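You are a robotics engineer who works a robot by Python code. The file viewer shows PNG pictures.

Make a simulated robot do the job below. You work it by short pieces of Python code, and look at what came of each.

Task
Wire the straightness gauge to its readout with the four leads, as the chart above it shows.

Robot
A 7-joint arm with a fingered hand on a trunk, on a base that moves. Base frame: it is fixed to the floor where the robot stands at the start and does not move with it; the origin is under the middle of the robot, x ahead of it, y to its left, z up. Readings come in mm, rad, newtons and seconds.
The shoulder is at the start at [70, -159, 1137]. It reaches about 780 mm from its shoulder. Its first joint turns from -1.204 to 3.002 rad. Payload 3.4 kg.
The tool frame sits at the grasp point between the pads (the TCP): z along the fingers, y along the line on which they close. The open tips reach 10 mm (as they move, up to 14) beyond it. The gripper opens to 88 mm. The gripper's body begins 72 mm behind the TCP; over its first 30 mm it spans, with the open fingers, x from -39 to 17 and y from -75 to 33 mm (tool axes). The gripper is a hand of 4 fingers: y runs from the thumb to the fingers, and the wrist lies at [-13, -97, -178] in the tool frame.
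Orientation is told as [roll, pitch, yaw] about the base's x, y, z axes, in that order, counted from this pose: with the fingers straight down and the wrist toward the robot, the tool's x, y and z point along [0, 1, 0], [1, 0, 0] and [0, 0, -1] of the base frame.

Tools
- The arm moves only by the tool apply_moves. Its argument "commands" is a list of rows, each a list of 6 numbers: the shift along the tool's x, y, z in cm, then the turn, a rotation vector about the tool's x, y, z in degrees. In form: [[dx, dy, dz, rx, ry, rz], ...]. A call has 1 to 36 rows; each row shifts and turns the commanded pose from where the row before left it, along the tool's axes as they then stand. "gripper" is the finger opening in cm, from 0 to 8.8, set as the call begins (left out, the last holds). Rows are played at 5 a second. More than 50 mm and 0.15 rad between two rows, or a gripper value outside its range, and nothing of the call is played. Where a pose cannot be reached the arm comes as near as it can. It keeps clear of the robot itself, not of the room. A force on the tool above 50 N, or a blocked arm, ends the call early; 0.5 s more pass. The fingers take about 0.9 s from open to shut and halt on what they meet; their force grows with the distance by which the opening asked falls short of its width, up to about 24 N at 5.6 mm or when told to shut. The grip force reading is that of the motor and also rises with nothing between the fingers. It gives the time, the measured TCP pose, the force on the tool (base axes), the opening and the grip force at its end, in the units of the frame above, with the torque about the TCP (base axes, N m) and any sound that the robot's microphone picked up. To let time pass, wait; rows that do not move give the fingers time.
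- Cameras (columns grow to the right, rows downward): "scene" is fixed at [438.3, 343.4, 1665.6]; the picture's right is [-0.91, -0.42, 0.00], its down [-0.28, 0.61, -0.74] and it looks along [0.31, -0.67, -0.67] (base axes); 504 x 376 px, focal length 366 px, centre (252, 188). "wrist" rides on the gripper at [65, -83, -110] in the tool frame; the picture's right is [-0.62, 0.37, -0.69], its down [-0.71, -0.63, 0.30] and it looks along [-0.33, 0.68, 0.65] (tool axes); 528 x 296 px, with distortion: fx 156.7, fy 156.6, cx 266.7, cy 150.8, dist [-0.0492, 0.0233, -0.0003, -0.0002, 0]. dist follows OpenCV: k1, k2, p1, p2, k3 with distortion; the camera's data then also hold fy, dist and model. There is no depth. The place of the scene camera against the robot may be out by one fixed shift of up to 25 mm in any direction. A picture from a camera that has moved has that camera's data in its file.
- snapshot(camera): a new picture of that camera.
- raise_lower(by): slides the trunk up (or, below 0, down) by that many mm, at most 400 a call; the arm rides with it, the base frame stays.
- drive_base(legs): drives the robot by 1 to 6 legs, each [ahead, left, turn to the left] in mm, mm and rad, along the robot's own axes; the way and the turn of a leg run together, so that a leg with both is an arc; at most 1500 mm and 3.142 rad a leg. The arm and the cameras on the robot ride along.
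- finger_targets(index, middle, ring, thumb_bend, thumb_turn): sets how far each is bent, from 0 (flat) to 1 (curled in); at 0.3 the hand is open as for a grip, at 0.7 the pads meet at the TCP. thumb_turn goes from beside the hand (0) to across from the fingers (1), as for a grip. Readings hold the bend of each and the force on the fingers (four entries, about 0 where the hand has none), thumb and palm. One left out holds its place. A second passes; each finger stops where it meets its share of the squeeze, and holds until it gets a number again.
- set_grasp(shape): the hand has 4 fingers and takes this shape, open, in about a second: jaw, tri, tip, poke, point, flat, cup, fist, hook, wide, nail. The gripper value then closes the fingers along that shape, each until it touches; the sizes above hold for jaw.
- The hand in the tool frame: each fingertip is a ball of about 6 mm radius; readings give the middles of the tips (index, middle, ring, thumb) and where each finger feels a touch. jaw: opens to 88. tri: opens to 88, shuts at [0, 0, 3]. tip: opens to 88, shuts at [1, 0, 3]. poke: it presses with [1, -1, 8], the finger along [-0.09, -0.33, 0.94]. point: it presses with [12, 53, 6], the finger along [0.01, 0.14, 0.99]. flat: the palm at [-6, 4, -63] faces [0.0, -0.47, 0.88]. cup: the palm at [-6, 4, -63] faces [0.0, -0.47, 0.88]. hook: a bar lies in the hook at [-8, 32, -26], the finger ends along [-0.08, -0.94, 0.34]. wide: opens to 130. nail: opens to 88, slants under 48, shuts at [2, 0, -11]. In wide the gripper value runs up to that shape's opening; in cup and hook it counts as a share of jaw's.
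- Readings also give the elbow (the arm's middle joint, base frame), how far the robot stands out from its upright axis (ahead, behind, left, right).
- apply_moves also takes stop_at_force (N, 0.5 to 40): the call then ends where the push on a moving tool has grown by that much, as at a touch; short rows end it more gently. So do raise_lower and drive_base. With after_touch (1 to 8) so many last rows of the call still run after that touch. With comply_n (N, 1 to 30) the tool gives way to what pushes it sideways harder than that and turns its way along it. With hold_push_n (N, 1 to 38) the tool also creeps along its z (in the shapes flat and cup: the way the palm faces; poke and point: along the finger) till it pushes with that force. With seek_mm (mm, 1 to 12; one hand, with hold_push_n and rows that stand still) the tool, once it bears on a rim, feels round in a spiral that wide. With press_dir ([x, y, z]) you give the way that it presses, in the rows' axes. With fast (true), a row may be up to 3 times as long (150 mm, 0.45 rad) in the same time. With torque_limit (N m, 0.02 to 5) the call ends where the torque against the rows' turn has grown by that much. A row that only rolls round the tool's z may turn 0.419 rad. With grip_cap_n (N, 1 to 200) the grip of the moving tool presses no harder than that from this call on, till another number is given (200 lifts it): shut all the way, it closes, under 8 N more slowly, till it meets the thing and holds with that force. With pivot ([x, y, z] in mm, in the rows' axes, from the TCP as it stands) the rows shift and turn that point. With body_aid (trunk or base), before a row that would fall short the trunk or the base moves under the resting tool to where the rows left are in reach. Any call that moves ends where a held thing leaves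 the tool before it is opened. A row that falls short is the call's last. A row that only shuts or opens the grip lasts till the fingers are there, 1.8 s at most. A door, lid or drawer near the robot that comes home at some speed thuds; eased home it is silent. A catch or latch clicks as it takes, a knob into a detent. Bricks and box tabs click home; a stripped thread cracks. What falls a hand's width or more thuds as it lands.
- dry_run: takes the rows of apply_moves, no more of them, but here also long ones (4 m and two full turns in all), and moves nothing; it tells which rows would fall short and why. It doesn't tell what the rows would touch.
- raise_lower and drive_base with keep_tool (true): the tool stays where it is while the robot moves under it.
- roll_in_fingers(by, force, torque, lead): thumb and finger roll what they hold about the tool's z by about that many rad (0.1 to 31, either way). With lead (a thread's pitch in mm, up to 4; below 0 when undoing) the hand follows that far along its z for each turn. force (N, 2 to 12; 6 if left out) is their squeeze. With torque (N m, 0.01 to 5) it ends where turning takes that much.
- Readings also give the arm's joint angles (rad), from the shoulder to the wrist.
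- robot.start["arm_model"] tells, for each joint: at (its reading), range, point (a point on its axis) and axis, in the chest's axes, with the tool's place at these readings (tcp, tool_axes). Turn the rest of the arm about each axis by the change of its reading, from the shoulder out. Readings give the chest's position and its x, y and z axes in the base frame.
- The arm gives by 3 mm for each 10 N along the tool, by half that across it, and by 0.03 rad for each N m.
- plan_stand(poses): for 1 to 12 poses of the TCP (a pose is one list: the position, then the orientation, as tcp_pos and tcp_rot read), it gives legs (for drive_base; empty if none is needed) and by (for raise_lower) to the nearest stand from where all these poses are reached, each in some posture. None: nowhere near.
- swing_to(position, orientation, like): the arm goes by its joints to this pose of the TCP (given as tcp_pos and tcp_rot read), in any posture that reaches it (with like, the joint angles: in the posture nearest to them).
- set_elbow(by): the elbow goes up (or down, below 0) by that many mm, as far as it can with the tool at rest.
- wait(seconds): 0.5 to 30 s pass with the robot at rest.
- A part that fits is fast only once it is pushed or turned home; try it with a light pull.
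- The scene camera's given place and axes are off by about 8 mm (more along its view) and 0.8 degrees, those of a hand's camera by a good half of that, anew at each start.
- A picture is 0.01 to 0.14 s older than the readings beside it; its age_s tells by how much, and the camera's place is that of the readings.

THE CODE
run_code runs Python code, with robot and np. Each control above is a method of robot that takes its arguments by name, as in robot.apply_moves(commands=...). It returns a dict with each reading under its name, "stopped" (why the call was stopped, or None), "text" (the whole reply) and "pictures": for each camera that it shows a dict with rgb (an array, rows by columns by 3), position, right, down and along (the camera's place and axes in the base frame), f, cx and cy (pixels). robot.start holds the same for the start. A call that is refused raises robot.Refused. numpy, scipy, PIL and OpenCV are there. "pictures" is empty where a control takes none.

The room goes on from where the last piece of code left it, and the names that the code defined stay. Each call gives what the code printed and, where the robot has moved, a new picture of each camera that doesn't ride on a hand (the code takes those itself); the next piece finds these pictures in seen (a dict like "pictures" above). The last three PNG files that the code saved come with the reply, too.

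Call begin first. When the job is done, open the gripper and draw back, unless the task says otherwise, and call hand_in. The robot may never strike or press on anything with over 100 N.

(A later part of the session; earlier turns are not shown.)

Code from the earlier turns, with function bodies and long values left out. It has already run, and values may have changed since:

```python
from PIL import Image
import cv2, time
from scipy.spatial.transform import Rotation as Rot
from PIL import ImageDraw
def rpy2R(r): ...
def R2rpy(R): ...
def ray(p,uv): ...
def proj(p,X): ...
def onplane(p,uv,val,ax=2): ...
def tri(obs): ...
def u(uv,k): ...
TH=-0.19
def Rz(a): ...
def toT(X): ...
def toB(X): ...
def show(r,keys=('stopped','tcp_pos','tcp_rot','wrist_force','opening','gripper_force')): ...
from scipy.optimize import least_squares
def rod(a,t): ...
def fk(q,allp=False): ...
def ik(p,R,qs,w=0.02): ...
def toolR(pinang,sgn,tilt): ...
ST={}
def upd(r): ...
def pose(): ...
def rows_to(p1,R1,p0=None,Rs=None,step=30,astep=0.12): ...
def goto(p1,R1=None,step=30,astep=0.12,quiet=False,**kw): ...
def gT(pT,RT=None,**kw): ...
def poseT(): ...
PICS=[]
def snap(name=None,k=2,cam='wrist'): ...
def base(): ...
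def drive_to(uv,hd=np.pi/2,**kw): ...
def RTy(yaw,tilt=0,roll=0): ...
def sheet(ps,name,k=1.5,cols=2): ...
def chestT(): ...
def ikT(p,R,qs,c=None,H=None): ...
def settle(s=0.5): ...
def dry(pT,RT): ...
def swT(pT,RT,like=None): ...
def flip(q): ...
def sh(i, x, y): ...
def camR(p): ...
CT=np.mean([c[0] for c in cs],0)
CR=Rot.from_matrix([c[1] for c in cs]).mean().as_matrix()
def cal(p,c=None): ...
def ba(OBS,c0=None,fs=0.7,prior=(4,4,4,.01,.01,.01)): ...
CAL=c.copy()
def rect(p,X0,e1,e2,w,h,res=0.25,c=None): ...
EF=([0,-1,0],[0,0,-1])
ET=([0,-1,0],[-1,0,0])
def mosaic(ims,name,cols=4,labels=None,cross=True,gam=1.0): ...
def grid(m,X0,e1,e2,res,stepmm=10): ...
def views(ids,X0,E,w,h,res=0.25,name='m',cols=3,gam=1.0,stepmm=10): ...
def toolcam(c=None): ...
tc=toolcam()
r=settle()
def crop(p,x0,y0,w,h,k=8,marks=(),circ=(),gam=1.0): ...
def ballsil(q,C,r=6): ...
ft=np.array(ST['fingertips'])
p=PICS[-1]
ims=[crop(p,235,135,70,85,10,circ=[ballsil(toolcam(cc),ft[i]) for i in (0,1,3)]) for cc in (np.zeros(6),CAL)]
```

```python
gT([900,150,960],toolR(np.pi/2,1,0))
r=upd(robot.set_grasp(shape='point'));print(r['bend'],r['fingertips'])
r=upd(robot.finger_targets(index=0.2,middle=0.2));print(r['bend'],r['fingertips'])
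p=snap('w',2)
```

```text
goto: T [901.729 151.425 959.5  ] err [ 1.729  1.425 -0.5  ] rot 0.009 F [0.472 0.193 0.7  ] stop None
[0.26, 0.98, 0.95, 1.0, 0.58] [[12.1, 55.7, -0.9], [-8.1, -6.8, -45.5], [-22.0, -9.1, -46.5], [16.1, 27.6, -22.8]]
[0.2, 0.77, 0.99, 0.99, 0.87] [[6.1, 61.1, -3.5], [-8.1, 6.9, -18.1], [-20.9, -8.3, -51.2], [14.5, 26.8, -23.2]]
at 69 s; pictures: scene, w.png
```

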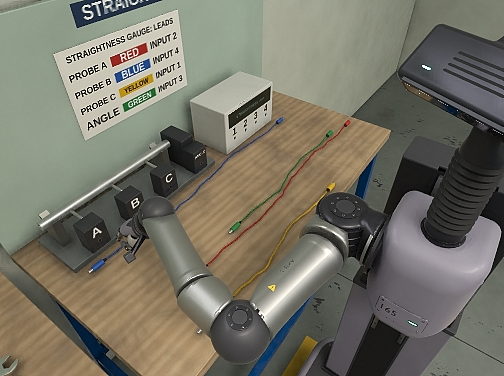

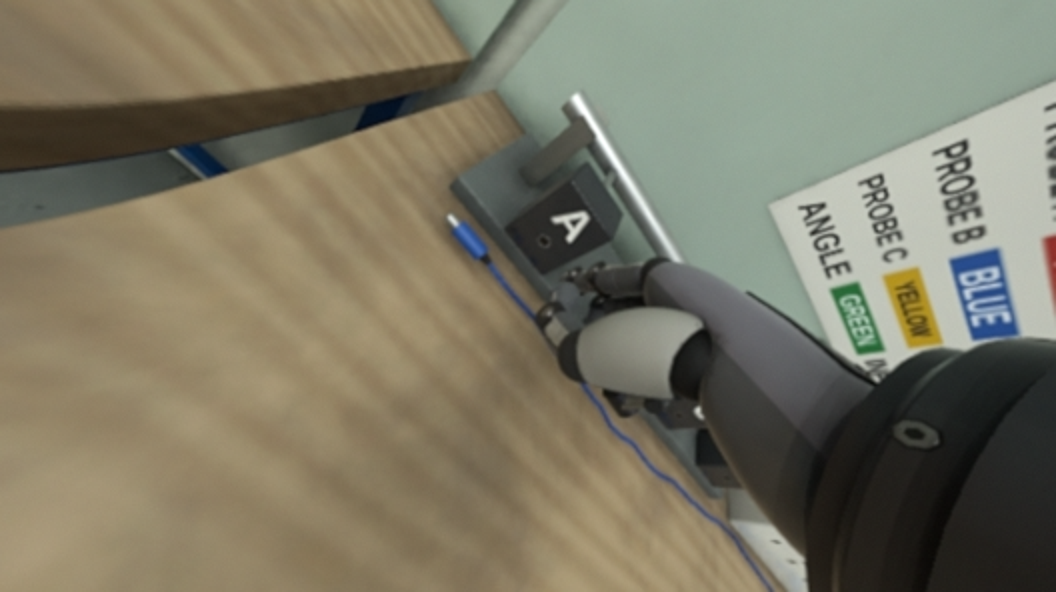

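```python
r=upd(robot.set_grasp(shape='tri'));print(r['bend'],r['fingertips'])
r=upd(robot.finger_targets(index=0.25,middle=0.25,thumb_turn=0.3,thumb_bend=0.1));print(r['bend'],r['fingertips'])
r=settle();print(r['bend'],r['fingertips'])
p=snap('w',2)
```

```text
[0.32, 0.31, 0.95, 0.34, 0.96] [[7.1, 45.9, 2.5], [-6.3, 49.0, 2.7], [-20.9, -6.0, -46.8], [2.0, -45.6, 3.5]]
[0.25, 0.25, 0.95, 0.21, 0.64] [[5.3, 55.3, 0.0], [-9.8, 56.8, 1.6], [-20.9, -6.0, -46.8], [41.7, -59.8, -11.9]]
[0.25, 0.25, 0.95, 0.15, 0.51] [[5.3, 55.3, 0.0], [-9.8, 56.8, 1.6], [-20.9, -6.0, -46.8], [59.0, -59.0, -21.9]]
at 72 s; pictures: scene, w.png
```

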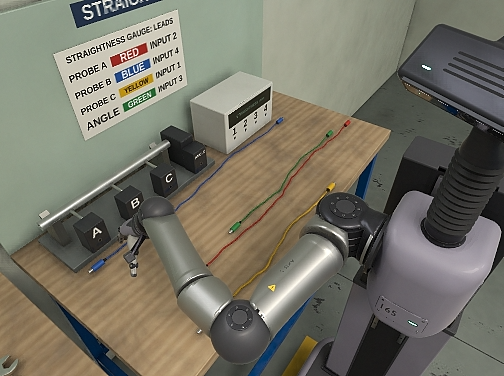

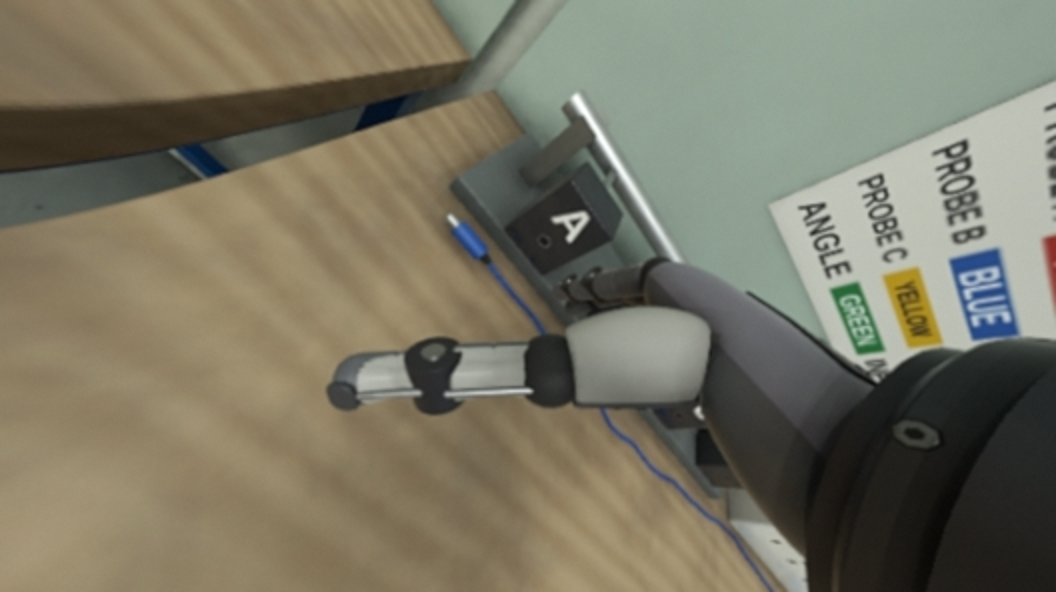

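```python
r=settle(1.0);print(r['fingertips'])
def rollx(R,a): return R@Rot.from_euler('x',a,degrees=True).as_matrix()
Rk=rollx(toolR(np.pi/2,1,0),-5);print(Rk)
ft=np.array(ST['fingertips']);mid=(ft[0]+ft[1])/2
def at(pt,R,loc): return np.array(pt,float)-R@np.array(loc,float)
print(dry(at([1032.5,206,870],Rk,mid),Rk))
gT(at([1020,206,940],Rk,mid),Rk,stop_at_force=5)
gT(at([1032.5,206,900],Rk,mid),Rk,step=8,stop_at_force=3)
settle();p=snap('w',3);pt,R=poseT();print(pt+R@mid)
```

```text
[[5.3, 55.3, 0.0], [-9.8, 56.8, 1.6], [-20.9, -6.0, -46.8], [76.6, -51.5, -42.8]]
[[ 0.     0.996  0.087]
 [ 1.    -0.    -0.   ]
 [ 0.     0.087 -0.996]]
(True, 'every row is in reach')
goto: T [964.796 206.323 936.6  ] err [ 0.703 -1.927  0.688] rot 0.009 F [ 0.446 -0.729 -0.7  ] stop None
goto: T [976.078 209.613 896.1  ] err [-0.516  1.363  0.188] rot 0.002 F [-0.355 -0.272 -0.2  ] stop None
[1032.064  207.479  900.078]
at 81 s; pictures: scene, w.png
```

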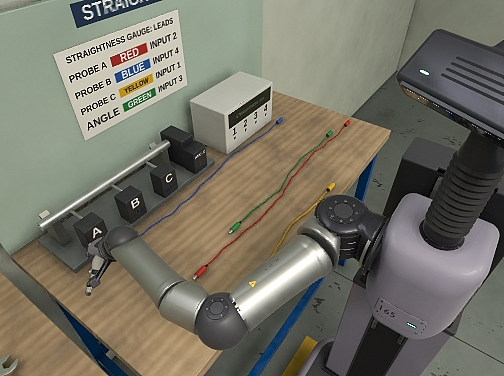

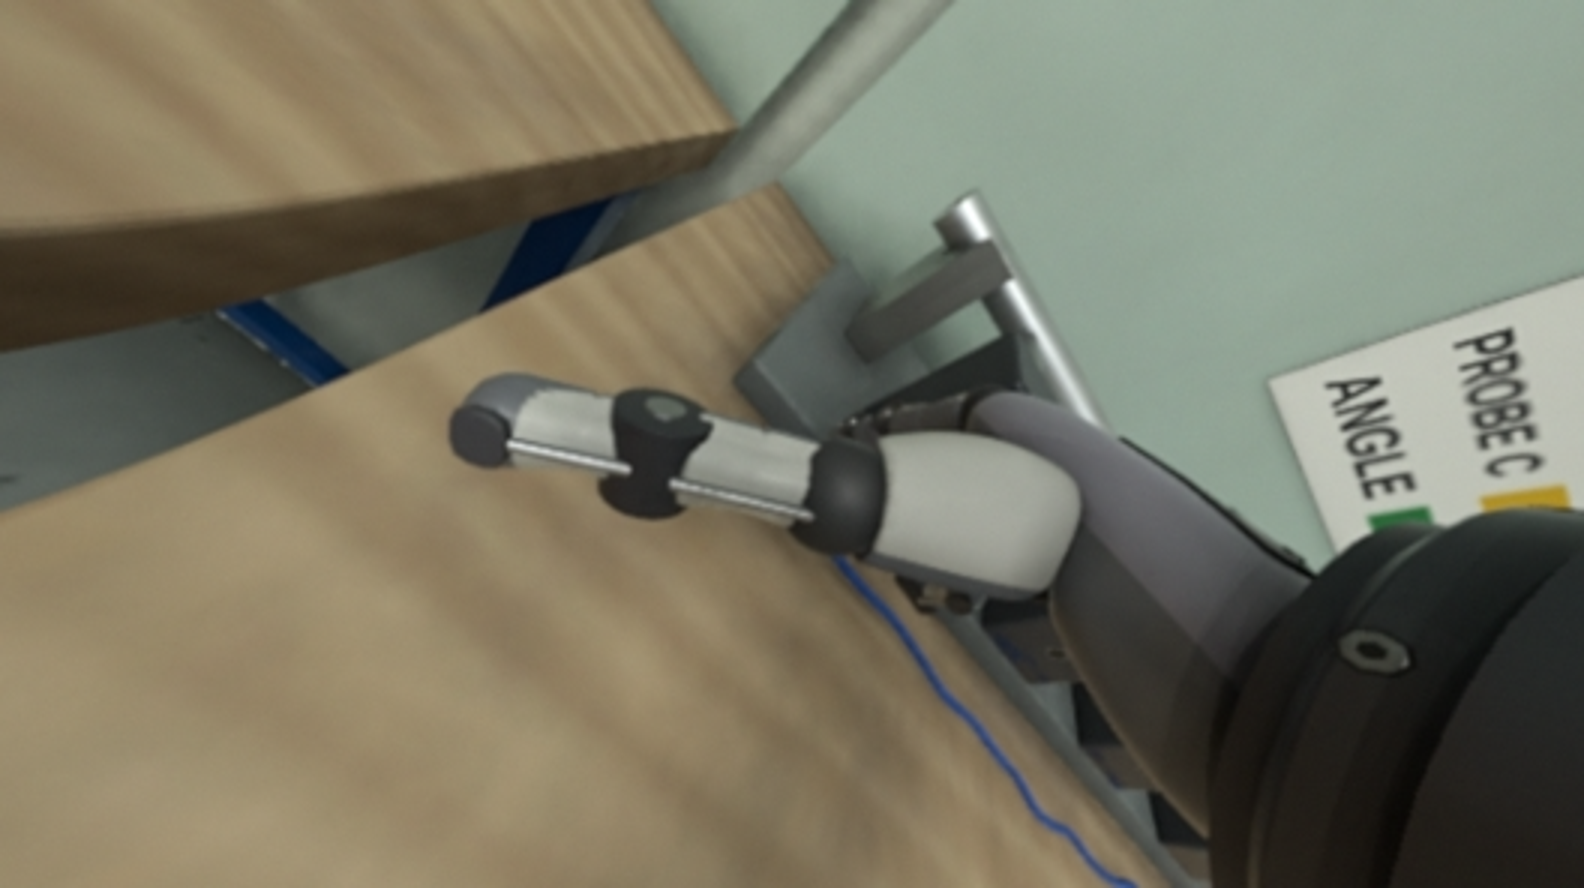

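```python
r=gT(at([1032.5,206,870],Rk,mid),Rk,step=3,stop_at_force=2.5);pt,R=poseT();print(pt+R@mid,r['finger forces'])
if not r['stopped']:
    r=gT(at([965,200,870],Rk,mid),Rk,step=4,stop_at_force=4);print(r['finger forces'])
    gT(at([972,200,870],Rk,mid),Rk,step=4)
    gT(at([972,200,940],Rk,mid),Rk,step=15)
    upd(robot.set_grasp(shape='tri'));settle(1.5)
    gT([930,150,930],toolR(np.pi/2,1,0),gripper=3.2);settle();p=snap('w',3)
```

```text
goto: T [977.483 208.661 865.8  ] err [ 0.889  0.411 -0.112] rot 0.001 F [ 0.725 -0.064  1.   ] stop None
[1033.39   206.411  869.875] [0.5, 0.0, 0.0, 0.0, 0.0, 0.0]
goto: T [907.938 200.684 865.6  ] err [-1.155 -1.566 -0.312] rot 0.001 F [0.393 0.076 0.5  ] stop None
[0.0, 0.1, 0.0, 0.0, 0.0, 0.1]
goto: T [915.843 203.528 865.1  ] err [-0.25   1.278 -0.812] rot 0.002 F [-0.355 -0.272  0.3  ] stop None
goto: T [916.346 202.504 936.7  ] err [0.252 0.254 0.788] rot 0.007 F [-0.132  0.687 -0.8  ] stop None
goto: T [929.263 148.573 930.5  ] err [-0.737 -1.427  0.5  ] rot 0.004 F [-0.196 -0.038  0.9  ] stop None
at 95 s; pictures: scene, w.png
```

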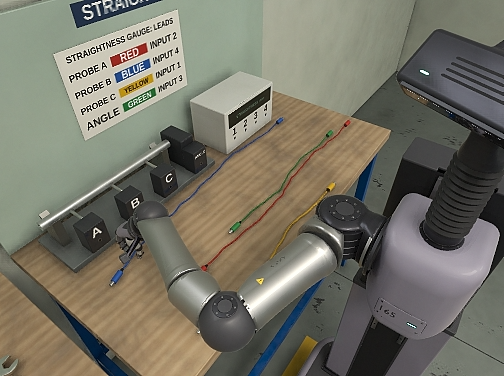

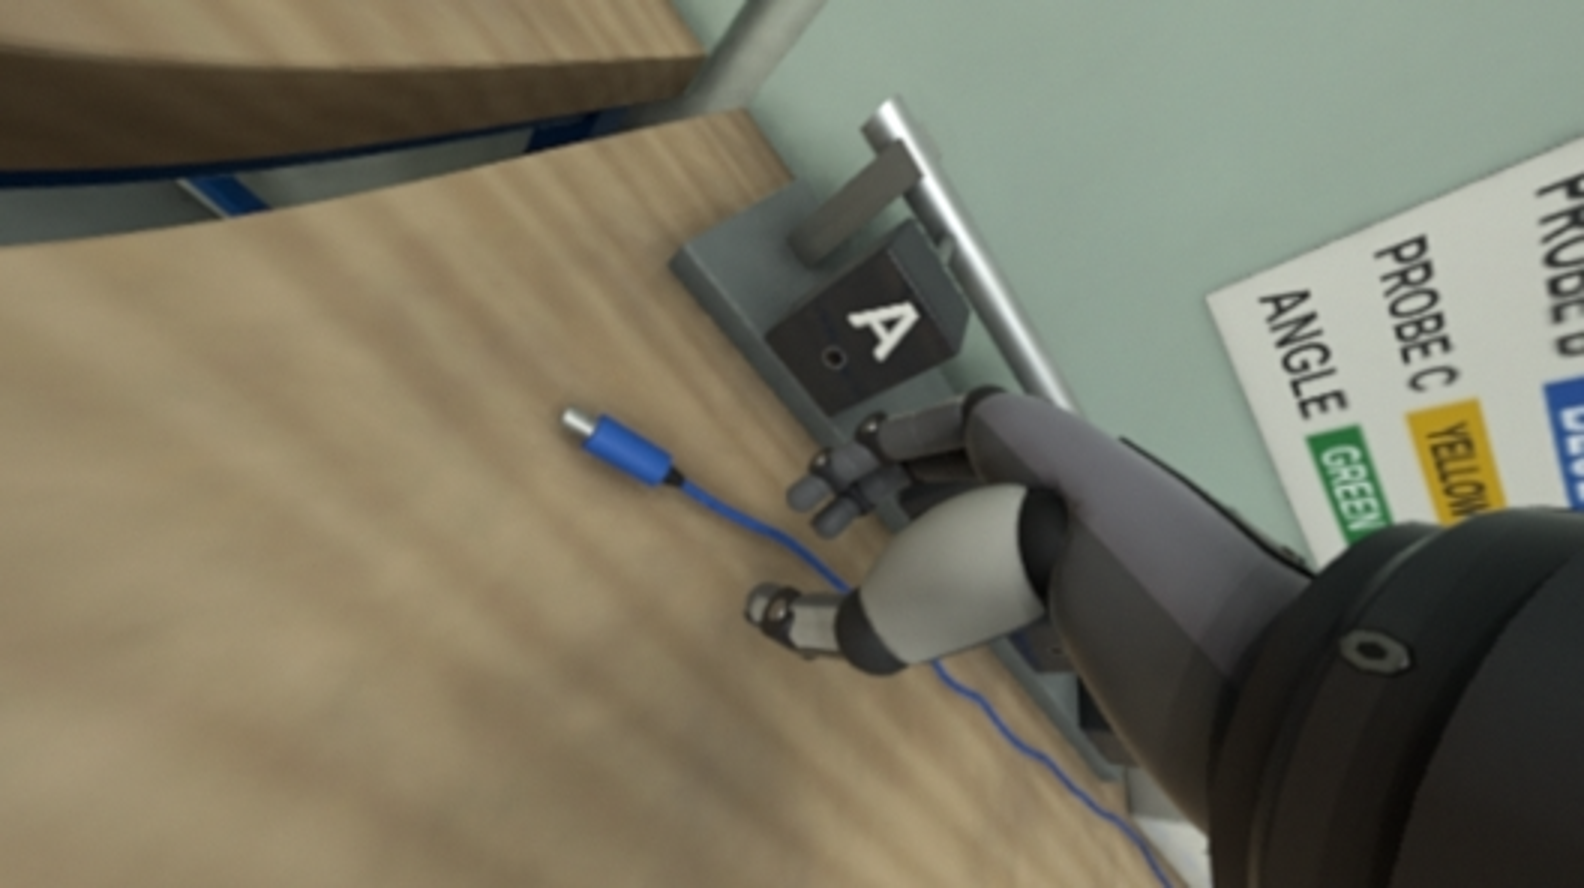

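```python
from scipy.spatial import ConvexHull
def chroma(rgb,col):
    f=rgb.astype(float);R,G,B=f[...,0],f[...,1],f[...,2];s=R+G+B+40
    return {'b':(B-R)/s,'g':(G-R)/s,'r':(R-G)/s,'y':((R+G)/2-B)/s}[col]
def cylpts(C,d,r,a0,a1,n=24):
    d=np.array(d,float);e1=np.cross(d,[0.01,0.02,1]);e1/=np.linalg.norm(e1);e2=np.cross(d,e1)
    t=np.linspace(0,2*np.pi,n,endpoint=False)[:,None];ring=r*(np.cos(t)*e1+np.sin(t)*e2)
    return np.r_[C+a0*d+ring,C+a1*d+ring]
def sdh(uv,P):
    E=ConvexHull(uv).equations;return (P@E[:,:2].T+E[:,2]).max(1)
def hull(uv):
    h=ConvexHull(uv).vertices;return uv[np.r_[h,h[0]]]
def dirv(h,pit=0): return np.array([np.cos(h)*np.cos(pit),np.sin(h)*np.cos(pit),np.sin(pit)])
PR,PL=8.0,32.0
def fitplug(ids,col,x0,free=(0,1,3),name='m',size=False,occ=None):
    """x=(u,v,z,heading,pitch,r,L) table frame"""
    x0=np.r_[x0,[0,PR,PL][len(x0)-4:]].astype(float);free=list(free)+([5,6] if size else [])
    for it in range(3):
        data=[]
        for i in ids:
            q=cal(PICS[i]);d=dirv(x0[3],x0[4]);ch=chroma(q['rgb'],col)
            uv=proj(q,toB(cylpts(x0[:3],d,x0[5],-x0[6]/2,x0[6]/2)))
            m=(8,5,4)[it];lo=np.maximum(uv.min(0)-m,0).astype(int);hi=np.minimum(uv.max(0)+m,[527,295]).astype(int)
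            P=np.stack(np.meshgrid(np.arange(lo[0],hi[0]+1),np.arange(lo[1],hi[1]+1)),-1).reshape(-1,2)
            sd=sdh(uv,P);keep=sd<m
            if it>0:
                keep&=sdh(proj(q,toB(cylpts(x0[:3],d,4,x0[6]/2,x0[6]/2+11))),P)>1
                keep&=sdh(proj(q,toB(cylpts(x0[:3],d,4.5,-x0[6]/2-22,-x0[6]/2))),P)>1
            if occ is not None: keep&=~occ[P[:,1],P[:,0]]
            val=ch[P[:,1],P[:,0]];fg=np.percentile(val[keep&(sd<0)],65);bg=np.median(val[keep&(sd>2)])
            data.append((q,P[keep],np.clip((val[keep]-bg)/(fg-bg),0,1)))
        def f(y):
            x=x0.copy();x[free]=y;d=dirv(x[3],x[4]);pts=toB(cylpts(x[:3],d,x[5],-x[6]/2,x[6]/2))
            return np.concatenate([1/(1+np.exp(np.clip(sdh(proj(q,pts),P)/(1.5,.8,.7)[it],-30,30)))-v for q,P,v in data])
        s=least_squares(f,x0[free],loss='soft_l1',f_scale=0.3,diff_step=None,x_scale=np.array([1,1,1,.05,.05,1,1])[free]);x0[free]=s.x
    if name: showplug(ids,x0,name)
    print('plug',x0,'heading deg %.1f'%np.degrees(x0[3]),'rms %.3f'%np.sqrt(np.mean(s.fun**2)))
    return x0
def showplug(ids,x,name='m',extra=()):
    ims=[]
    for i in ids:
        q=cal(PICS[i]);d=dirv(x[3],x[4]);c0=proj(q,toB(x[:3]))
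        ims.append(crop(PICS[i],int(c0[0])-40,int(c0[1])-32,80,64,6,circ=[hull(proj(q,toB(cylpts(x[:3],d,x[5],-x[6]/2,x[6]/2)))),hull(proj(q,toB(cylpts(x[:3],d,4,x[6]/2,x[6]/2+11))))]+[proj(q,toB(e)) for e in extra]))
    mosaic(ims,name,3,['      #%d'%i for i in ids],cross=False)
i0=len(PICS)-1
g=toT(onplane(cal(PICS[i0]),u((628,452),3),870));print(g)
gT([940,190,905],toolR(np.radians(115),1,0));settle();snap()
gT([925,150,905],toolR(np.radians(50),1,0));settle();snap()
x=fitplug([i0,i0+1,i0+2],'b',[*g,np.radians(112)],free=(0,1,2,3),size=True)
x2=fitplug([4,5,7,8],'b',[1015,207,872,np.radians(90)],free=(0,1,2,3),size=True,name='m2')
```

```text
[947.973 201.055 870.   ]
goto: T [939.774 190.819 904.6  ] err [-0.226  0.819 -0.4  ] rot 0.008 F [ 0.351 -0.238  0.5  ] stop None
goto: T [925.271 149.74  904.5  ] err [ 0.271 -0.26  -0.5  ] rot 0.004 F [0.336 0.37  0.6  ] stop None
plug [949.515 200.49  869.303   1.864   0.      7.639  29.55 ] heading deg 106.8 rms 0.071
plug [1015.76   207.214  872.082    1.566    0.       7.862   29.481] heading deg 89.7 rms 0.097
at 99 s; pictures: scene, m.png, m2.png
```

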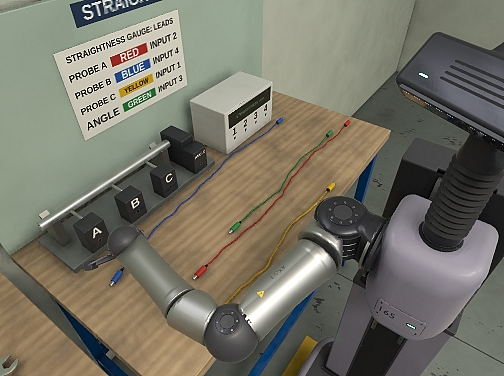

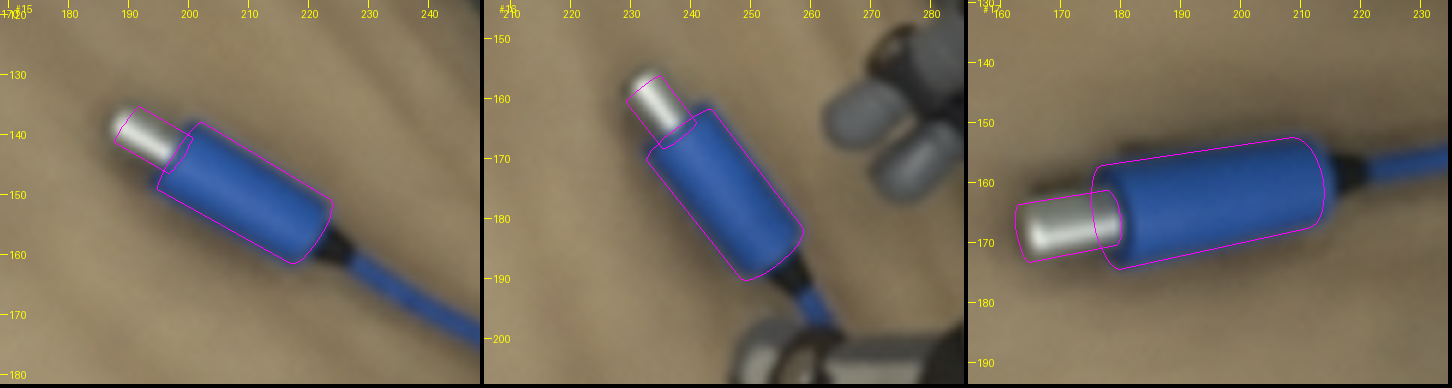

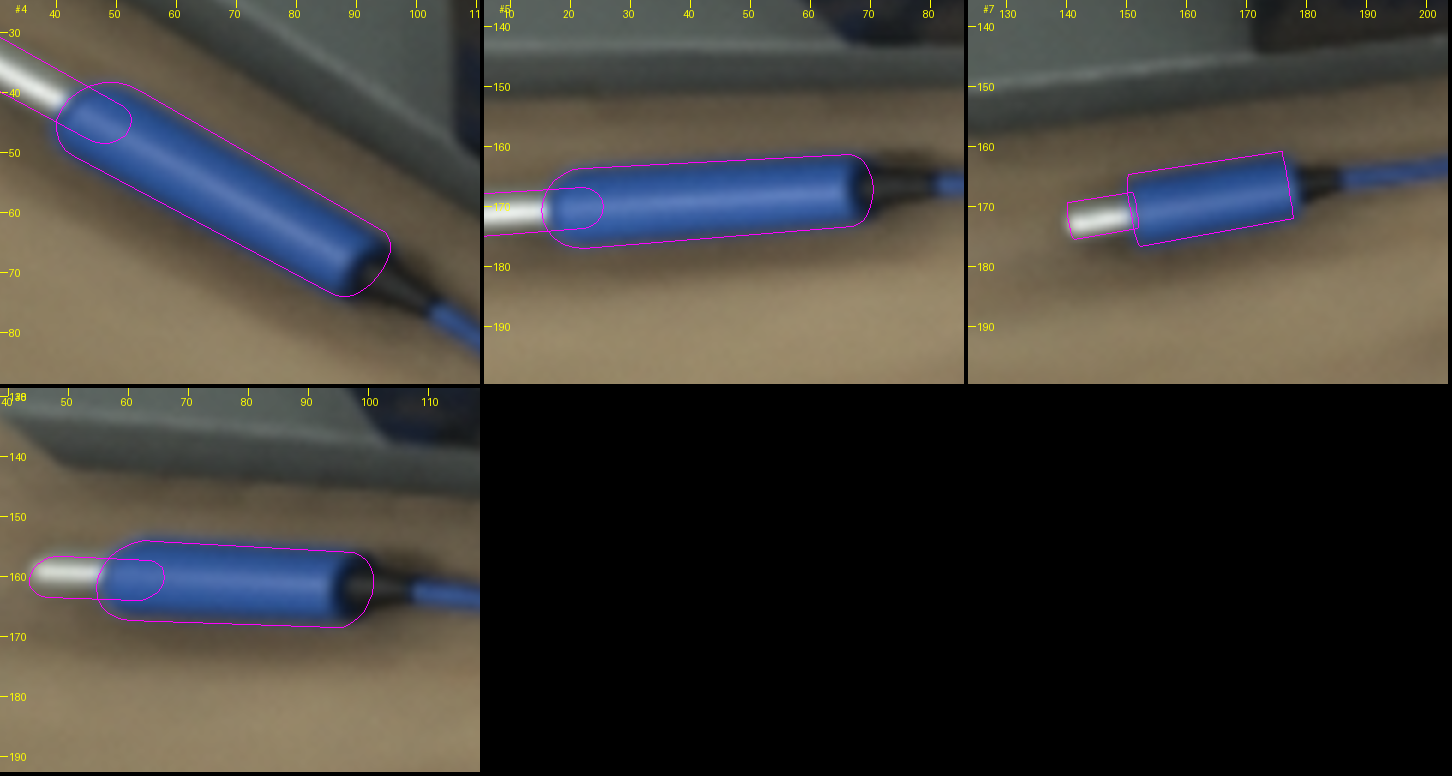

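```python
PR,PL=7.8,30.5
def gray(m): return cv2.cvtColor(m,cv2.COLOR_RGB2GRAY).astype(np.float32)
def pxscale(p,X,E):
    q=cal(p);X=np.array(X,float)
    if (toB(X)-q['position'])@q['along']<30: return 0,None
    a=proj(q,toB([X,X+np.array(E[0]),X+np.array(E[1])]))
    return np.linalg.svd(np.stack([a[1]-a[0],a[2]-a[0]]))[1][-1],a[0]
def inview(p,X,E,w,h):
    q=cal(p);cs=[np.array(X,float)+sx*w/2*np.array(E[0])+sy*h/2*np.array(E[1]) for sx in(-1,1) for sy in(-1,1)]
    cb=toB(cs)-q['position']
    if ((cb@q['along'])/np.linalg.norm(cb,axis=1)<0.35).any(): return False
    a=proj(q,toB(cs));return (a[:,0]>2).all() and (a[:,0]<525).all() and (a[:,1]>2).all() and (a[:,1]<293).all()
def match(ref,ids,X,E,w,h,res=0.4,srch=8,thr=0.9,mins=0.25,tm=None):
    """returns {id:pixel} of the point X (as seen in ref)"""
    X=np.array(X,float);out={}
    if tm is None: T=gray(rect(PICS[ref],X,*E,w,h,res));sr=pxscale(PICS[ref],X,E)[0]
    else: T,sr=tm
    for i in ids:
        s,_=pxscale(PICS[i],X,E)
        if s<mins or not inview(PICS[i],X,E,w,h): continue
        I=gray(rect(PICS[i],X,*E,w+2*srch,h+2*srch,res))
        sg=np.sqrt(max(0.01,(0.8/s)**2-(0.8/sr)**2))/res*0.8
        C=cv2.matchTemplate(I,cv2.GaussianBlur(T,(0,0),sg),cv2.TM_CCOEFF_NORMED);_,mx,_,(a,b)=cv2.minMaxLoc(C)
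        if mx<thr or a in(0,C.shape[1]-1) or b in(0,C.shape[0]-1): continue
        da=.5*(C[b,a-1]-C[b,a+1])/(C[b,a-1]-2*mx+C[b,a+1]);db=.5*(C[b-1,a]-C[b+1,a])/(C[b-1,a]-2*mx+C[b+1,a])
        sx=(a+da-(C.shape[1]-1)/2)*res;sy=(b+db-(C.shape[0]-1)/2)*res
        out[i]=proj(cal(PICS[i]),toB(X+sx*np.array(E[0])+sy*np.array(E[1])))
    return out
ids=list(range(2,len(PICS)))
O2={}
for k,ref,v in (('A',7,166),('B',8,35.5),('C',9,-94)):
    O2['L'+k]=match(ref,ids,[1047,v,942],EF,40,40)
O2['LN']=match(10,ids,[1047,-250,942],EF,52,20,thr=.85)
for j,(v,z) in enumerate([(-90,1105),(-140,1105),(-220,1105),(-330,1105),(-90,1155),(-220,1155),(-330,1155),(-370,1105),(-140,1205),(-230,1205),(-330,1205)]):
    best=max(ids,key=lambda i:pxscale(PICS[i],[1248,v,z],EF)[0]*inview(PICS[i],[1248,v,z],EF,70,50)*(i in (3,4,11,12)))
    O2['W%d'%j]=match(best,ids,[1248,v,z],EF,70,50,res=1,srch=16,thr=.88,mins=.15)
O2={k:o for k,o in O2.items() if len(o)>=3}
for k,o in O2.items(): print(k,list(o))
c,X2=ba(O2,fs=0.5)
for k in X2: print(k,toT(X2[k]),np.round([np.linalg.norm(proj(cal(PICS[i],c),X2[k])-xy) for i,xy in O2[k].items()],1))
```

```text
LA [3, 5, 7, 8, 11, 12, 13, 15, 17]
LB [2, 3, 4, 5, 6, 7, 8, 9, 17]
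LC [5, 6, 9, 10]
W0 [3, 4, 11, 12, 13, 14, 15]
W1 [3, 4, 11, 12, 13, 15]
W2 [3, 4, 11, 12, 13, 17]
W4 [3, 11, 12, 13, 15]
W5 [3, 4, 11, 12, 13]
cal [ 2.642 -1.975  1.47   0.014 -0.004  0.002] sd [0.544 0.466 1.084 0.002 0.002 0.001] rms 0.32040301005187866
LA [1044.493  167.433  944.434] [0.5 0.4 0.5 1.1 0.4 0.2 0.2 0.4 0.4]
LB [1046.886   35.067  940.69 ] [0.3 0.4 0.6 0.4 0.4 0.6 0.7 0.6 0.7]
LC [1045.16   -91.836  942.432] [0.2 0.7 1.4 0.7]
W0 [1245.379  -88.68  1107.735] [0.5 0.2 0.3 0.2 0.2 0.5 0.1]
W1 [1245.533 -140.56  1107.777] [0.4 0.3 0.3 0.2 0.1 0.2]
W2 [1245.427 -220.432 1108.284] [0.3 0.3 0.3 0.1 0.1 0.2]
W4 [1245.916  -90.567 1157.609] [0.5 0.3 0.2 0.2 0.3]
W5 [1246.21  -220.91  1158.327] [0.5 0.3 0.3 0.1 0.1]
at 99 s; pictures: none, as the robot has not moved
```

```python
WMIX=0.0
def campose(p):
    key=('cp',WMIX)
    if key not in p:
        R1=camR(p);R2=p['tR']@CR;U,_,Vt=np.linalg.svd((1-WMIX)*R1+WMIX*R2)
        p[key]=((1-WMIX)*p['position']+WMIX*(p['tp']+p['tR']@CT),U@Vt)
    return p[key]
def cal(p,c=None):
    if c is None:c=CAL
    q=dict(p);pos,R=campose(p);q['position']=pos+R@(CR.T@c[:3])
    R=R@Rot.from_rotvec(c[3:6]).as_matrix();q['right'],q['down'],q['along']=R.T
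    return q
def toolcam(c=None,rgb=None):
    p={k:PICS[2][k] for k in ('f','fy','cx','cy','dist','rgb')};p['position']=CT.copy();p['right'],p['down'],p['along']=CR.T;p['tp']=np.zeros(3);p['tR']=np.eye(3)
    return cal(p,c)
cs=[(p['tR'].T@(p['position']-p['tp']),p['tR'].T@camR(p)) for p in PICS]
CT=np.mean([c[0] for c in cs],0);CR=Rot.from_matrix([c[1] for c in cs]).mean().as_matrix();print(CT)
for p in PICS:
    for k in [k for k in p if isinstance(k,tuple)]: del p[k]
for WMIX in (0,0.5,1.0):
    c,X2=ba(O2,fs=0.5)
    print(WMIX,proj(toolcam(c),[[7.1, 19.5, 3.3], [-6.9, 19.9, 3.3],[-0.2, -21.1, 1.9]]).ravel())
```

```text
[  64.916  -83.374 -110.475]
cal [ 2.631 -1.999  1.5    0.015 -0.004  0.002] sd [0.548 0.469 1.089 0.002 0.002 0.001] rms 0.32188556138023416
0 [265.901 163.797 274.137 172.487 254.999 200.16 ]
cal [ 3.244 -1.331  2.204  0.015 -0.003  0.003] sd [0.338 0.285 0.643 0.001 0.001 0.001] rms 0.2141052496848161
0.5 [266.302 164.511 274.561 173.213 255.474 201.2  ]
cal [ 3.878 -0.678  2.773  0.015 -0.002  0.003] sd [0.527 0.449 0.964 0.002 0.001 0.001] rms 0.331598252619466
1.0 [266.726 165.255 275.004 173.965 255.961 202.247]
at 99 s; pictures: none, as the robot has not moved
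```

```python
WMIX=0.5
CAL,X2=ba(O2,fs=0.5)
for k in ('LA','LB','LC'): print(k,toT(X2[k]))
def ringT(res=0.25,w=18):
    a=np.arange(-w/2,w/2+1e-6,res);r=np.hypot(*np.meshgrid(a,a))
    return cv2.GaussianBlur(np.where(r<4.5,-0.8,np.where(r<6.3,1.,0)).astype(np.float32),(0,0),0.6/res),1.5
SK={}
for k,v in (('A',167),('B',35.5),('C',-93),('N',-250)):
    o=match(None,range(2,len(PICS)),[1046,v,909],EF,18,18,res=0.25,srch=6,thr=0.7,mins=0.35,tm=ringT())
    print(k,{i:toT(onplane(cal(PICS[i]),xy,0)) is None or None for i,xy in o.items()}.keys())
    if len(o)>1:
        X,res=tri([(cal(PICS[i]),xy) for i,xy in o.items()]);SK[k]=toT(X);print(k,SK[k],np.array(res).ravel())
x=fitplug([15,16,17],'b',x[:4],free=(0,1,2,3),name=None)
x2=fitplug([4,5,7,8,11],'b',x2[:4],free=(0,1,2,3),name=None)
views([6,8,9,17],[1046,35,915],EF,80,90,cols=4,gam=.6)
```

```text
cal [ 3.244 -1.331  2.204  0.015 -0.003  0.003] sd [0.338 0.285 0.643 0.001 0.001 0.001] rms 0.2141052496848161
LA [1046.419  167.797  943.684]
LB [1047.51    35.468  940.582]
LC [1046.718  -92.132  941.834]
A dict_keys([4, 5, 6, 7, 8, 11, 12, 13, 15, 17])
A [1046.085  166.658  909.95 ] [ 0.2 -0.4 -0.4  0.2  1.1 -0.3 -0.4 -0.2  0.2  0.5  0.1 -0.2  0.1  0.1  0.2  0.1  0.1  0.1 -0.4  0.2]
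B dict_keys([3, 4, 6, 8, 9, 16])
B [1047.281   36.428  909.084] [-0.2  0.1  0.4 -0.4  0.   0.2  0.2  0.1 -0.3 -0.1 -0.1 -0. ]
C dict_keys([9, 10])
C [1045.387  -93.855  911.103] [-0.   0.1 -0.  -0.2]
N dict_keys([])
plug [949.791 201.584 868.122   1.864   0.      7.8    30.5  ] heading deg 106.8 rms 0.047
plug [1017.185  208.375  869.191    1.568    0.       7.8     30.5  ] heading deg 89.8 rms 0.084
at 99 s; pictures: m.png
```

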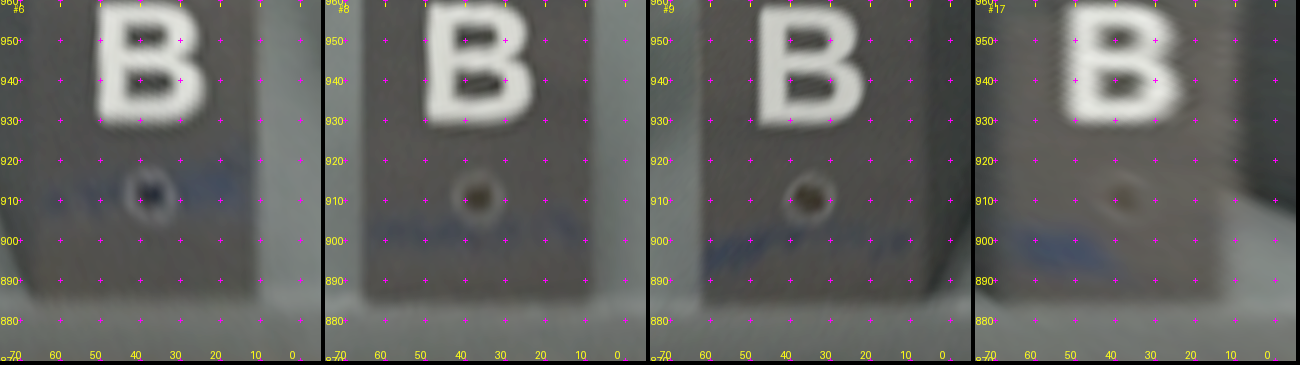

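```python
def fused(p):
    pos,R=campose(p);Rt=R@CR.T;return toT(pos-Rt@CT),Rz(TH).T@Rt
def fine(pT,RT,tol=0.8,n=3,**kw):
    """closed-loop positioning on the fused pose"""
    for i in range(n):
        settle();p=snap();pf,Rf=fused(p)
        e=np.linalg.norm(pf-pT);ea=np.linalg.norm(Rot.from_matrix(Rf.T@RT).as_rotvec())
        if (e<tol and ea<0.008) or i==n-1: break
        r=upd(robot.apply_moves(commands=rows_to(np.array(pT,float),RT,pf,Rf,step=5),stop_at_force=4,**kw))
        if r['stopped']: print(r['stopped']);settle();p=snap();pf,Rf=fused(p);break
    print('fine',pf,'err',pf-pT,'%.3f'%ea,'pic',p['id']);return p
def rel(dT,step=5,**kw):
    """relative shift in table axes"""
    pt,R=poseT();dT=np.array(dT,float);n=int(max(1,np.ceil(np.linalg.norm(dT)/step)))
    row=[float(a) for a in R.T@dT/n/10]+[0,0,0]
    r=upd(robot.apply_moves(commands=[row]*n,**kw));print('rel',poseT()[0],'F',toT(r['wrist_force']),r['stopped'] and r['stopped'][:110],sound(r));return r
def sound(r): return [l for l in r['text'].split('\n') if 'sound' in l.lower() or 'click' in l.lower() or 'heard' in l.lower()]
Rg=toolR(x[3],1,0);pg=x[:3]-5*dirv(x[3]);pg[2]=871.6
gT(pg+[0,0,30],Rg,gripper=3.2)
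gT(pg+[0,0,4],Rg,step=4,stop_at_force=3)
p=fine(pg,Rg)
xx=fitplug([p['id']],'b',x[:4],free=(0,1,3))
```

```text
goto: T [951.082 197.678 902.9  ] err [-0.151  0.881  1.3  ] rot 0.007 F [ 0.374  0.174 -0.1  ] stop None
goto: T [950.384 196.016 875.8  ] err [-0.85 -0.78  0.2 ] rot 0.005 F [ 0.393  0.076 -0.4  ] stop None
fine [951.313 195.599 871.57 ] err [ 0.079 -1.198 -0.03 ] 0.003 pic 20
plug [950.65  200.725 868.122   1.865   0.      7.8    30.5  ] heading deg 106.9 rms 0.050
at 106 s; pictures: scene, m.png
```

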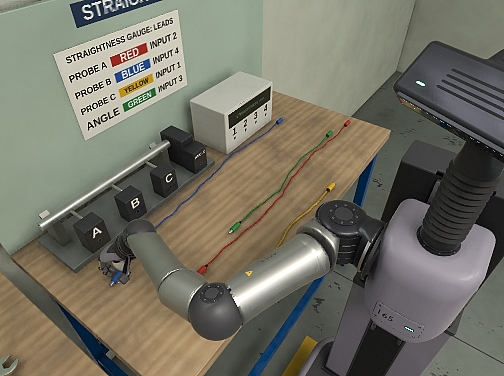

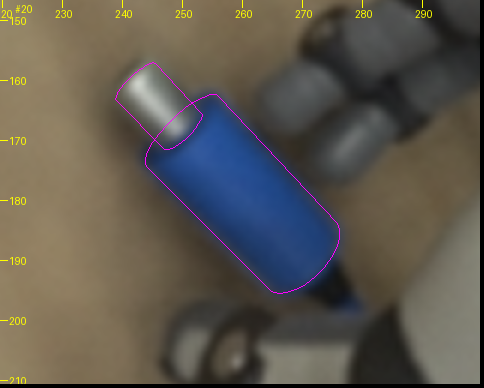

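```python
def hand(r): print('open',r['opening'],'gf',r['gripper_force'],'ff',r['finger forces'],'tips',r['fingertips'],'F',toT(r['wrist_force']),r['stopped'])
r=upd(robot.apply_moves(commands=[[0]*6]*6,gripper=0));hand(r);p1=snap()
r=rel([0,0,40],step=6);r=settle();hand(r);p2=snap()
mosaic([crop(q,220,135,90,85,7) for q in (p1,p2)],'m',cross=False);print(r['text'])
```

```text
open 5.3 gf 16.7 ff [10.6, 11.9, 0.0, 0.0, 15.8, 0.0] tips [[8.4, 9.0, 3.7], [-8.1, 10.4, 3.0], [-21.4, -5.1, -52.5], [-1.9, -11.2, 1.7]] F [0.453 0.291 1.9  ] None
rel [952.521 196.02  912.1  ] F [ 0.582  1.741 -0.4  ] None []
open 5.2 gf 16.8 ff [9.2, 11.7, 0.0, 0.0, 15.5, 0.0] tips [[8.4, 9.0, 3.7], [-8.6, 10.1, 4.8], [-21.5, -2.8, -55.1], [-1.9, -11.2, 1.7]] F [-0.431  0.121  0.5  ] None
t: 111.4
tcp_pos: [971.4, 11.0, 911.0]
tcp_rot: [0.002, 0.0, 0.098]
wrist_force: [-0.4, 0.2, 0.5]
mean force: [-0.01, -0.14, -0.27]
moment: [-0.02, 0.0, -0.03]
opening: 5.2
gripper_force: 16.8
shape: tri
bend: [0.65, 0.66, 1.0, 0.66, 1.0]
finger forces: [9.2, 11.7, 0.0, 0.0, 15.5, 0.0]
fingertips: [[8.4, 9.0, 3.7], [-8.6, 10.1, 4.8], [-21.5, -2.8, -55.1], [-1.9, -11.2, 1.7]]
touch: [[7.5, 5.9, 3.9], [-8.2, 9.1, 3.0], -, [-0.6, -9.2, 3.6]]
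joint angles: [1.662, 0.204, -1.424, 1.7, 1.962, -0.899, -0.81]
elbow: [609.3, 109.0, 1137.9]
trunk travel left (down, up): [-742.0, 98.0]
robot x, y, heading: [307.0, -177.9, 1.373]
stands out: [401.0, 259.0, 266.0, 662.0]
chest position: [309.0, -176.9, 1119.9]
chest axes: [[0.1926, 0.9813, -0.0005], [-0.9813, 0.1926, 0.0017], [0.0018, 0.0002, 1.0]]
at 111 s; pictures: scene, m.png
```

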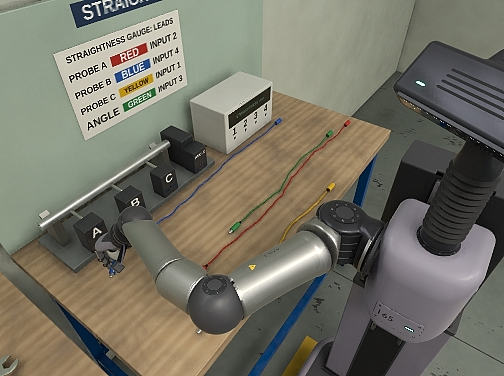

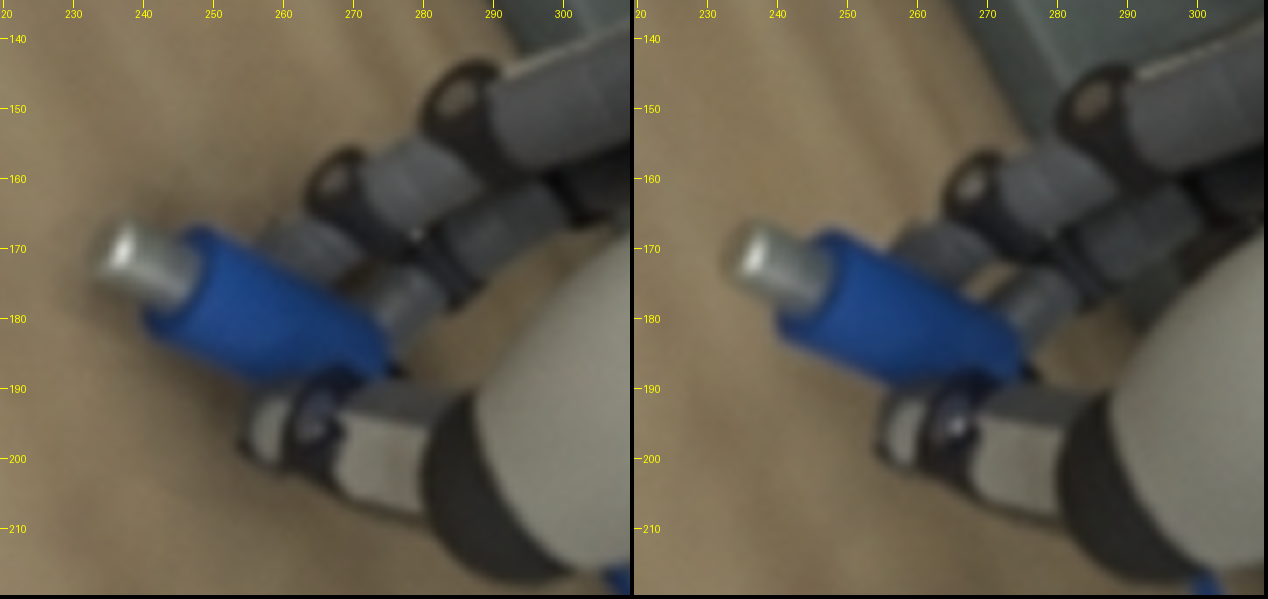

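```python
def inhand(p,col,x0=(5,-1,3,0,0),occ=None,ycon=-1,name='m',pinpx=None,sgn=1):
    """tool-frame pose: centre(3), yaw about z (toward +y), pitch (toward +z)"""
    q=toolcam();ch=chroma(p['rgb'],col);x0=np.array(x0,float)
    def D(x): return sgn*dirv(x[3],x[4])
    for it in range(4):
        d=D(x0);uv=proj(q,cylpts(x0[:3],d,PR,-PL/2,PL/2));m=(10,6,4,4)[it]
        lo=(uv.min(0)-m).astype(int);hi=(uv.max(0)+m).astype(int)
        P=np.stack(np.meshgrid(np.arange(lo[0],hi[0]+1),np.arange(lo[1],hi[1]+1)),-1).reshape(-1,2)
        sd=sdh(uv,P);keep=sd<m
        if occ is not None: keep&=sdh(np.array(occ,float),P)>0
        val=ch[P[:,1],P[:,0]];fg=np.percentile(val[keep&(sd<0)],65);bg=np.percentile(val[keep&(sd>2)],70)
        P=P[keep];v=np.clip((val[keep]-bg)/(fg-bg),0,1)
        def f(x):
            d=D(x);w=(1.5,.9,.7,.7)[it]
            a=1/(1+np.exp(np.clip(sdh(proj(q,cylpts(x[:3],d,PR,-PL/2,PL/2)),P)/w,-30,30)))
            if sgn>0: a=a*(1-1/(1+np.exp(np.clip(sdh(proj(q,cylpts(x[:3],d,4.2,PL/2,PL/2+11)),P)/w,-30,30))))
            y0=x[1]-x[0]*d[1]/d[0]
            ex=[] if pinpx is None else list(1.0*(proj(q,x[:3]+(PL/2+11)*d)-pinpx))
            return np.r_[a-v,0.6*(y0-ycon),ex]
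        s=least_squares(f,x0,loss='soft_l1',f_scale=.3,x_scale=[1,1,1,.05,.05]);x0=s.x
    d=D(x0);tip=x0[:3]+(PL/2+11)*d
    print('inhand c',x0[:3],'yaw %.1f pitch %.1f'%tuple(np.degrees(x0[3:5])),'tip',tip,'sd',np.sqrt(np.diag(np.linalg.inv(s.jac.T@s.jac)))*.2)
    if name: mosaic([crop(p,220,145,80,70,10,circ=[hull(proj(q,cylpts(x0[:3],d,PR,-PL/2,PL/2))),hull(proj(q,cylpts(x0[:3],d,4,PL/2,PL/2+11))),proj(q,cylpts(x0[:3],d,4,PL/2+11,0)[:24])]+([hull(np.array(occ,float))] if occ is not None else []))],name,cross=False)
    return x0,tip,d
OCC=[(252,191),(258,187.5),(268,185),(280,188),(300,190),(300,215),(252,215)]
h,tip,d=inhand(p2,'b',occ=OCC)
```

```text
inhand c [3.32  0.349 8.301] yaw 14.6 pitch 47.0 tip [20.657  4.878 27.485] sd [0.287 0.351 0.482 0.028 0.02 ]
at 111 s; pictures: m.png
```

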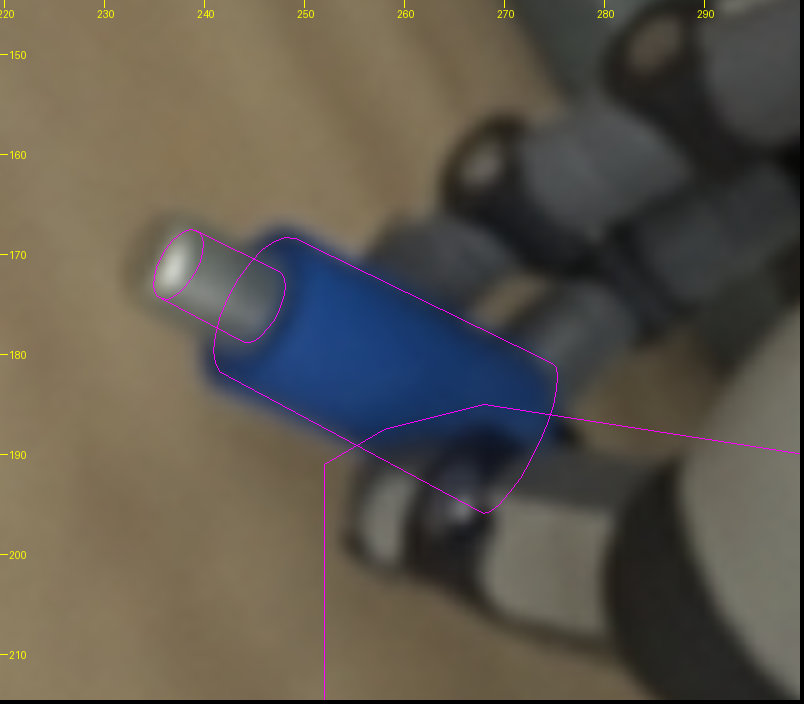

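```python
occm=sdh(np.array(OCC,float),np.stack(np.meshgrid(np.arange(528),np.arange(296)),-1).reshape(-1,2)).reshape(296,528)<0
xx=fitplug([p1['id']],'b',[*x[:3],x[3]+0.25],free=(0,1,3),occ=occm,name='m1')
pf,Rf=fused(p1);print(Rf.T@(xx[:3]-pf),Rf.T@dirv(xx[3]))
xx=fitplug([p1['id']],'b',xx[:4],free=(0,1,3,4),occ=occm,name='m2')
print(Rf.T@(xx[:3]-pf),Rf.T@dirv(xx[3],xx[4]))
s=snap(cam='scene');mosaic([crop(s,80,230,70,60,12)],'m3',cross=False)
```

```text
plug [947.884 200.012 868.122   2.209   0.      7.8    30.5  ] heading deg 126.6 rms 0.069
[ 5.313 -1.999  3.857] [ 0.942 -0.336  0.   ]
plug [947.855 200.087 868.122   2.226   0.03    7.8    30.5  ] heading deg 127.6 rms 0.068
[ 5.392 -2.005  3.857] [ 0.936 -0.352 -0.029]
at 111 s; pictures: m1.png, m2.png, m3.png
```

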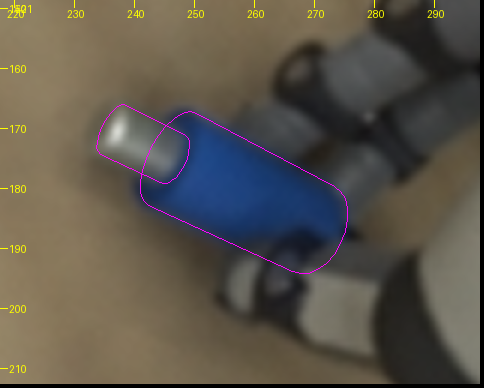

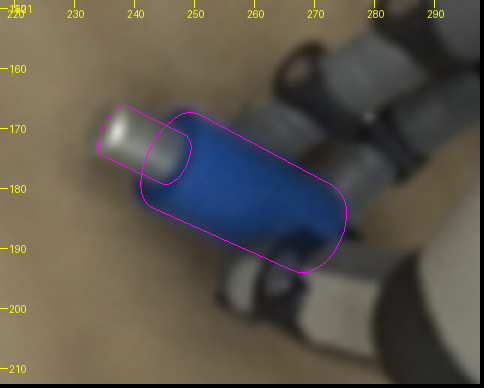

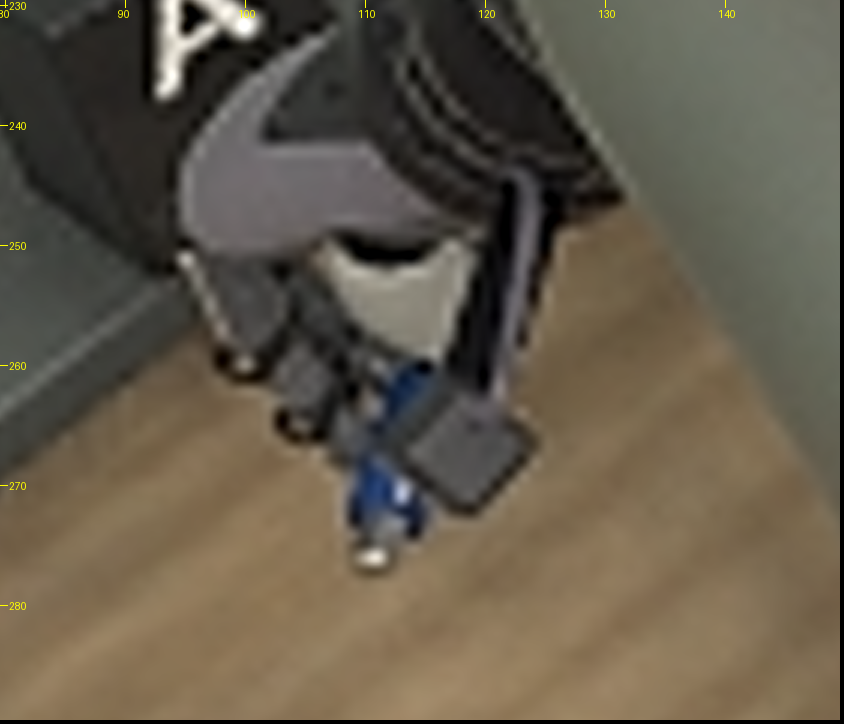

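```python
pt,R=poseT()
gT([950,190,880],toolR(np.radians(75),1,0),step=10)
r=gT([950,190,871.5],step=2,stop_at_force=3)
r=upd(robot.apply_moves(commands=[[0]*6]*5,gripper=3.2));settle();p=snap()
pf,Rf=fused(p);g=pf+Rf@np.array([5,-2,3.5])
x=fitplug([p['id']],'b',[g[0],g[1],868.3,np.radians(92)],free=(0,1,3))
```

```text
goto: T [949.137 191.907 880.5  ] err [-0.863  1.907  0.5  ] rot 0.005 F [-0.253  0.257 -0.8  ] stop None
goto: T [951.736 190.573 871.4  ] err [ 1.736  0.573 -0.1  ] rot 0.002 F [ 0.038 -0.196 -0.1  ] stop None
plug [950.581 198.058 868.3     1.745   0.      7.8    30.5  ] heading deg 100.0 rms 0.051
at 118 s; pictures: scene, m.png
```

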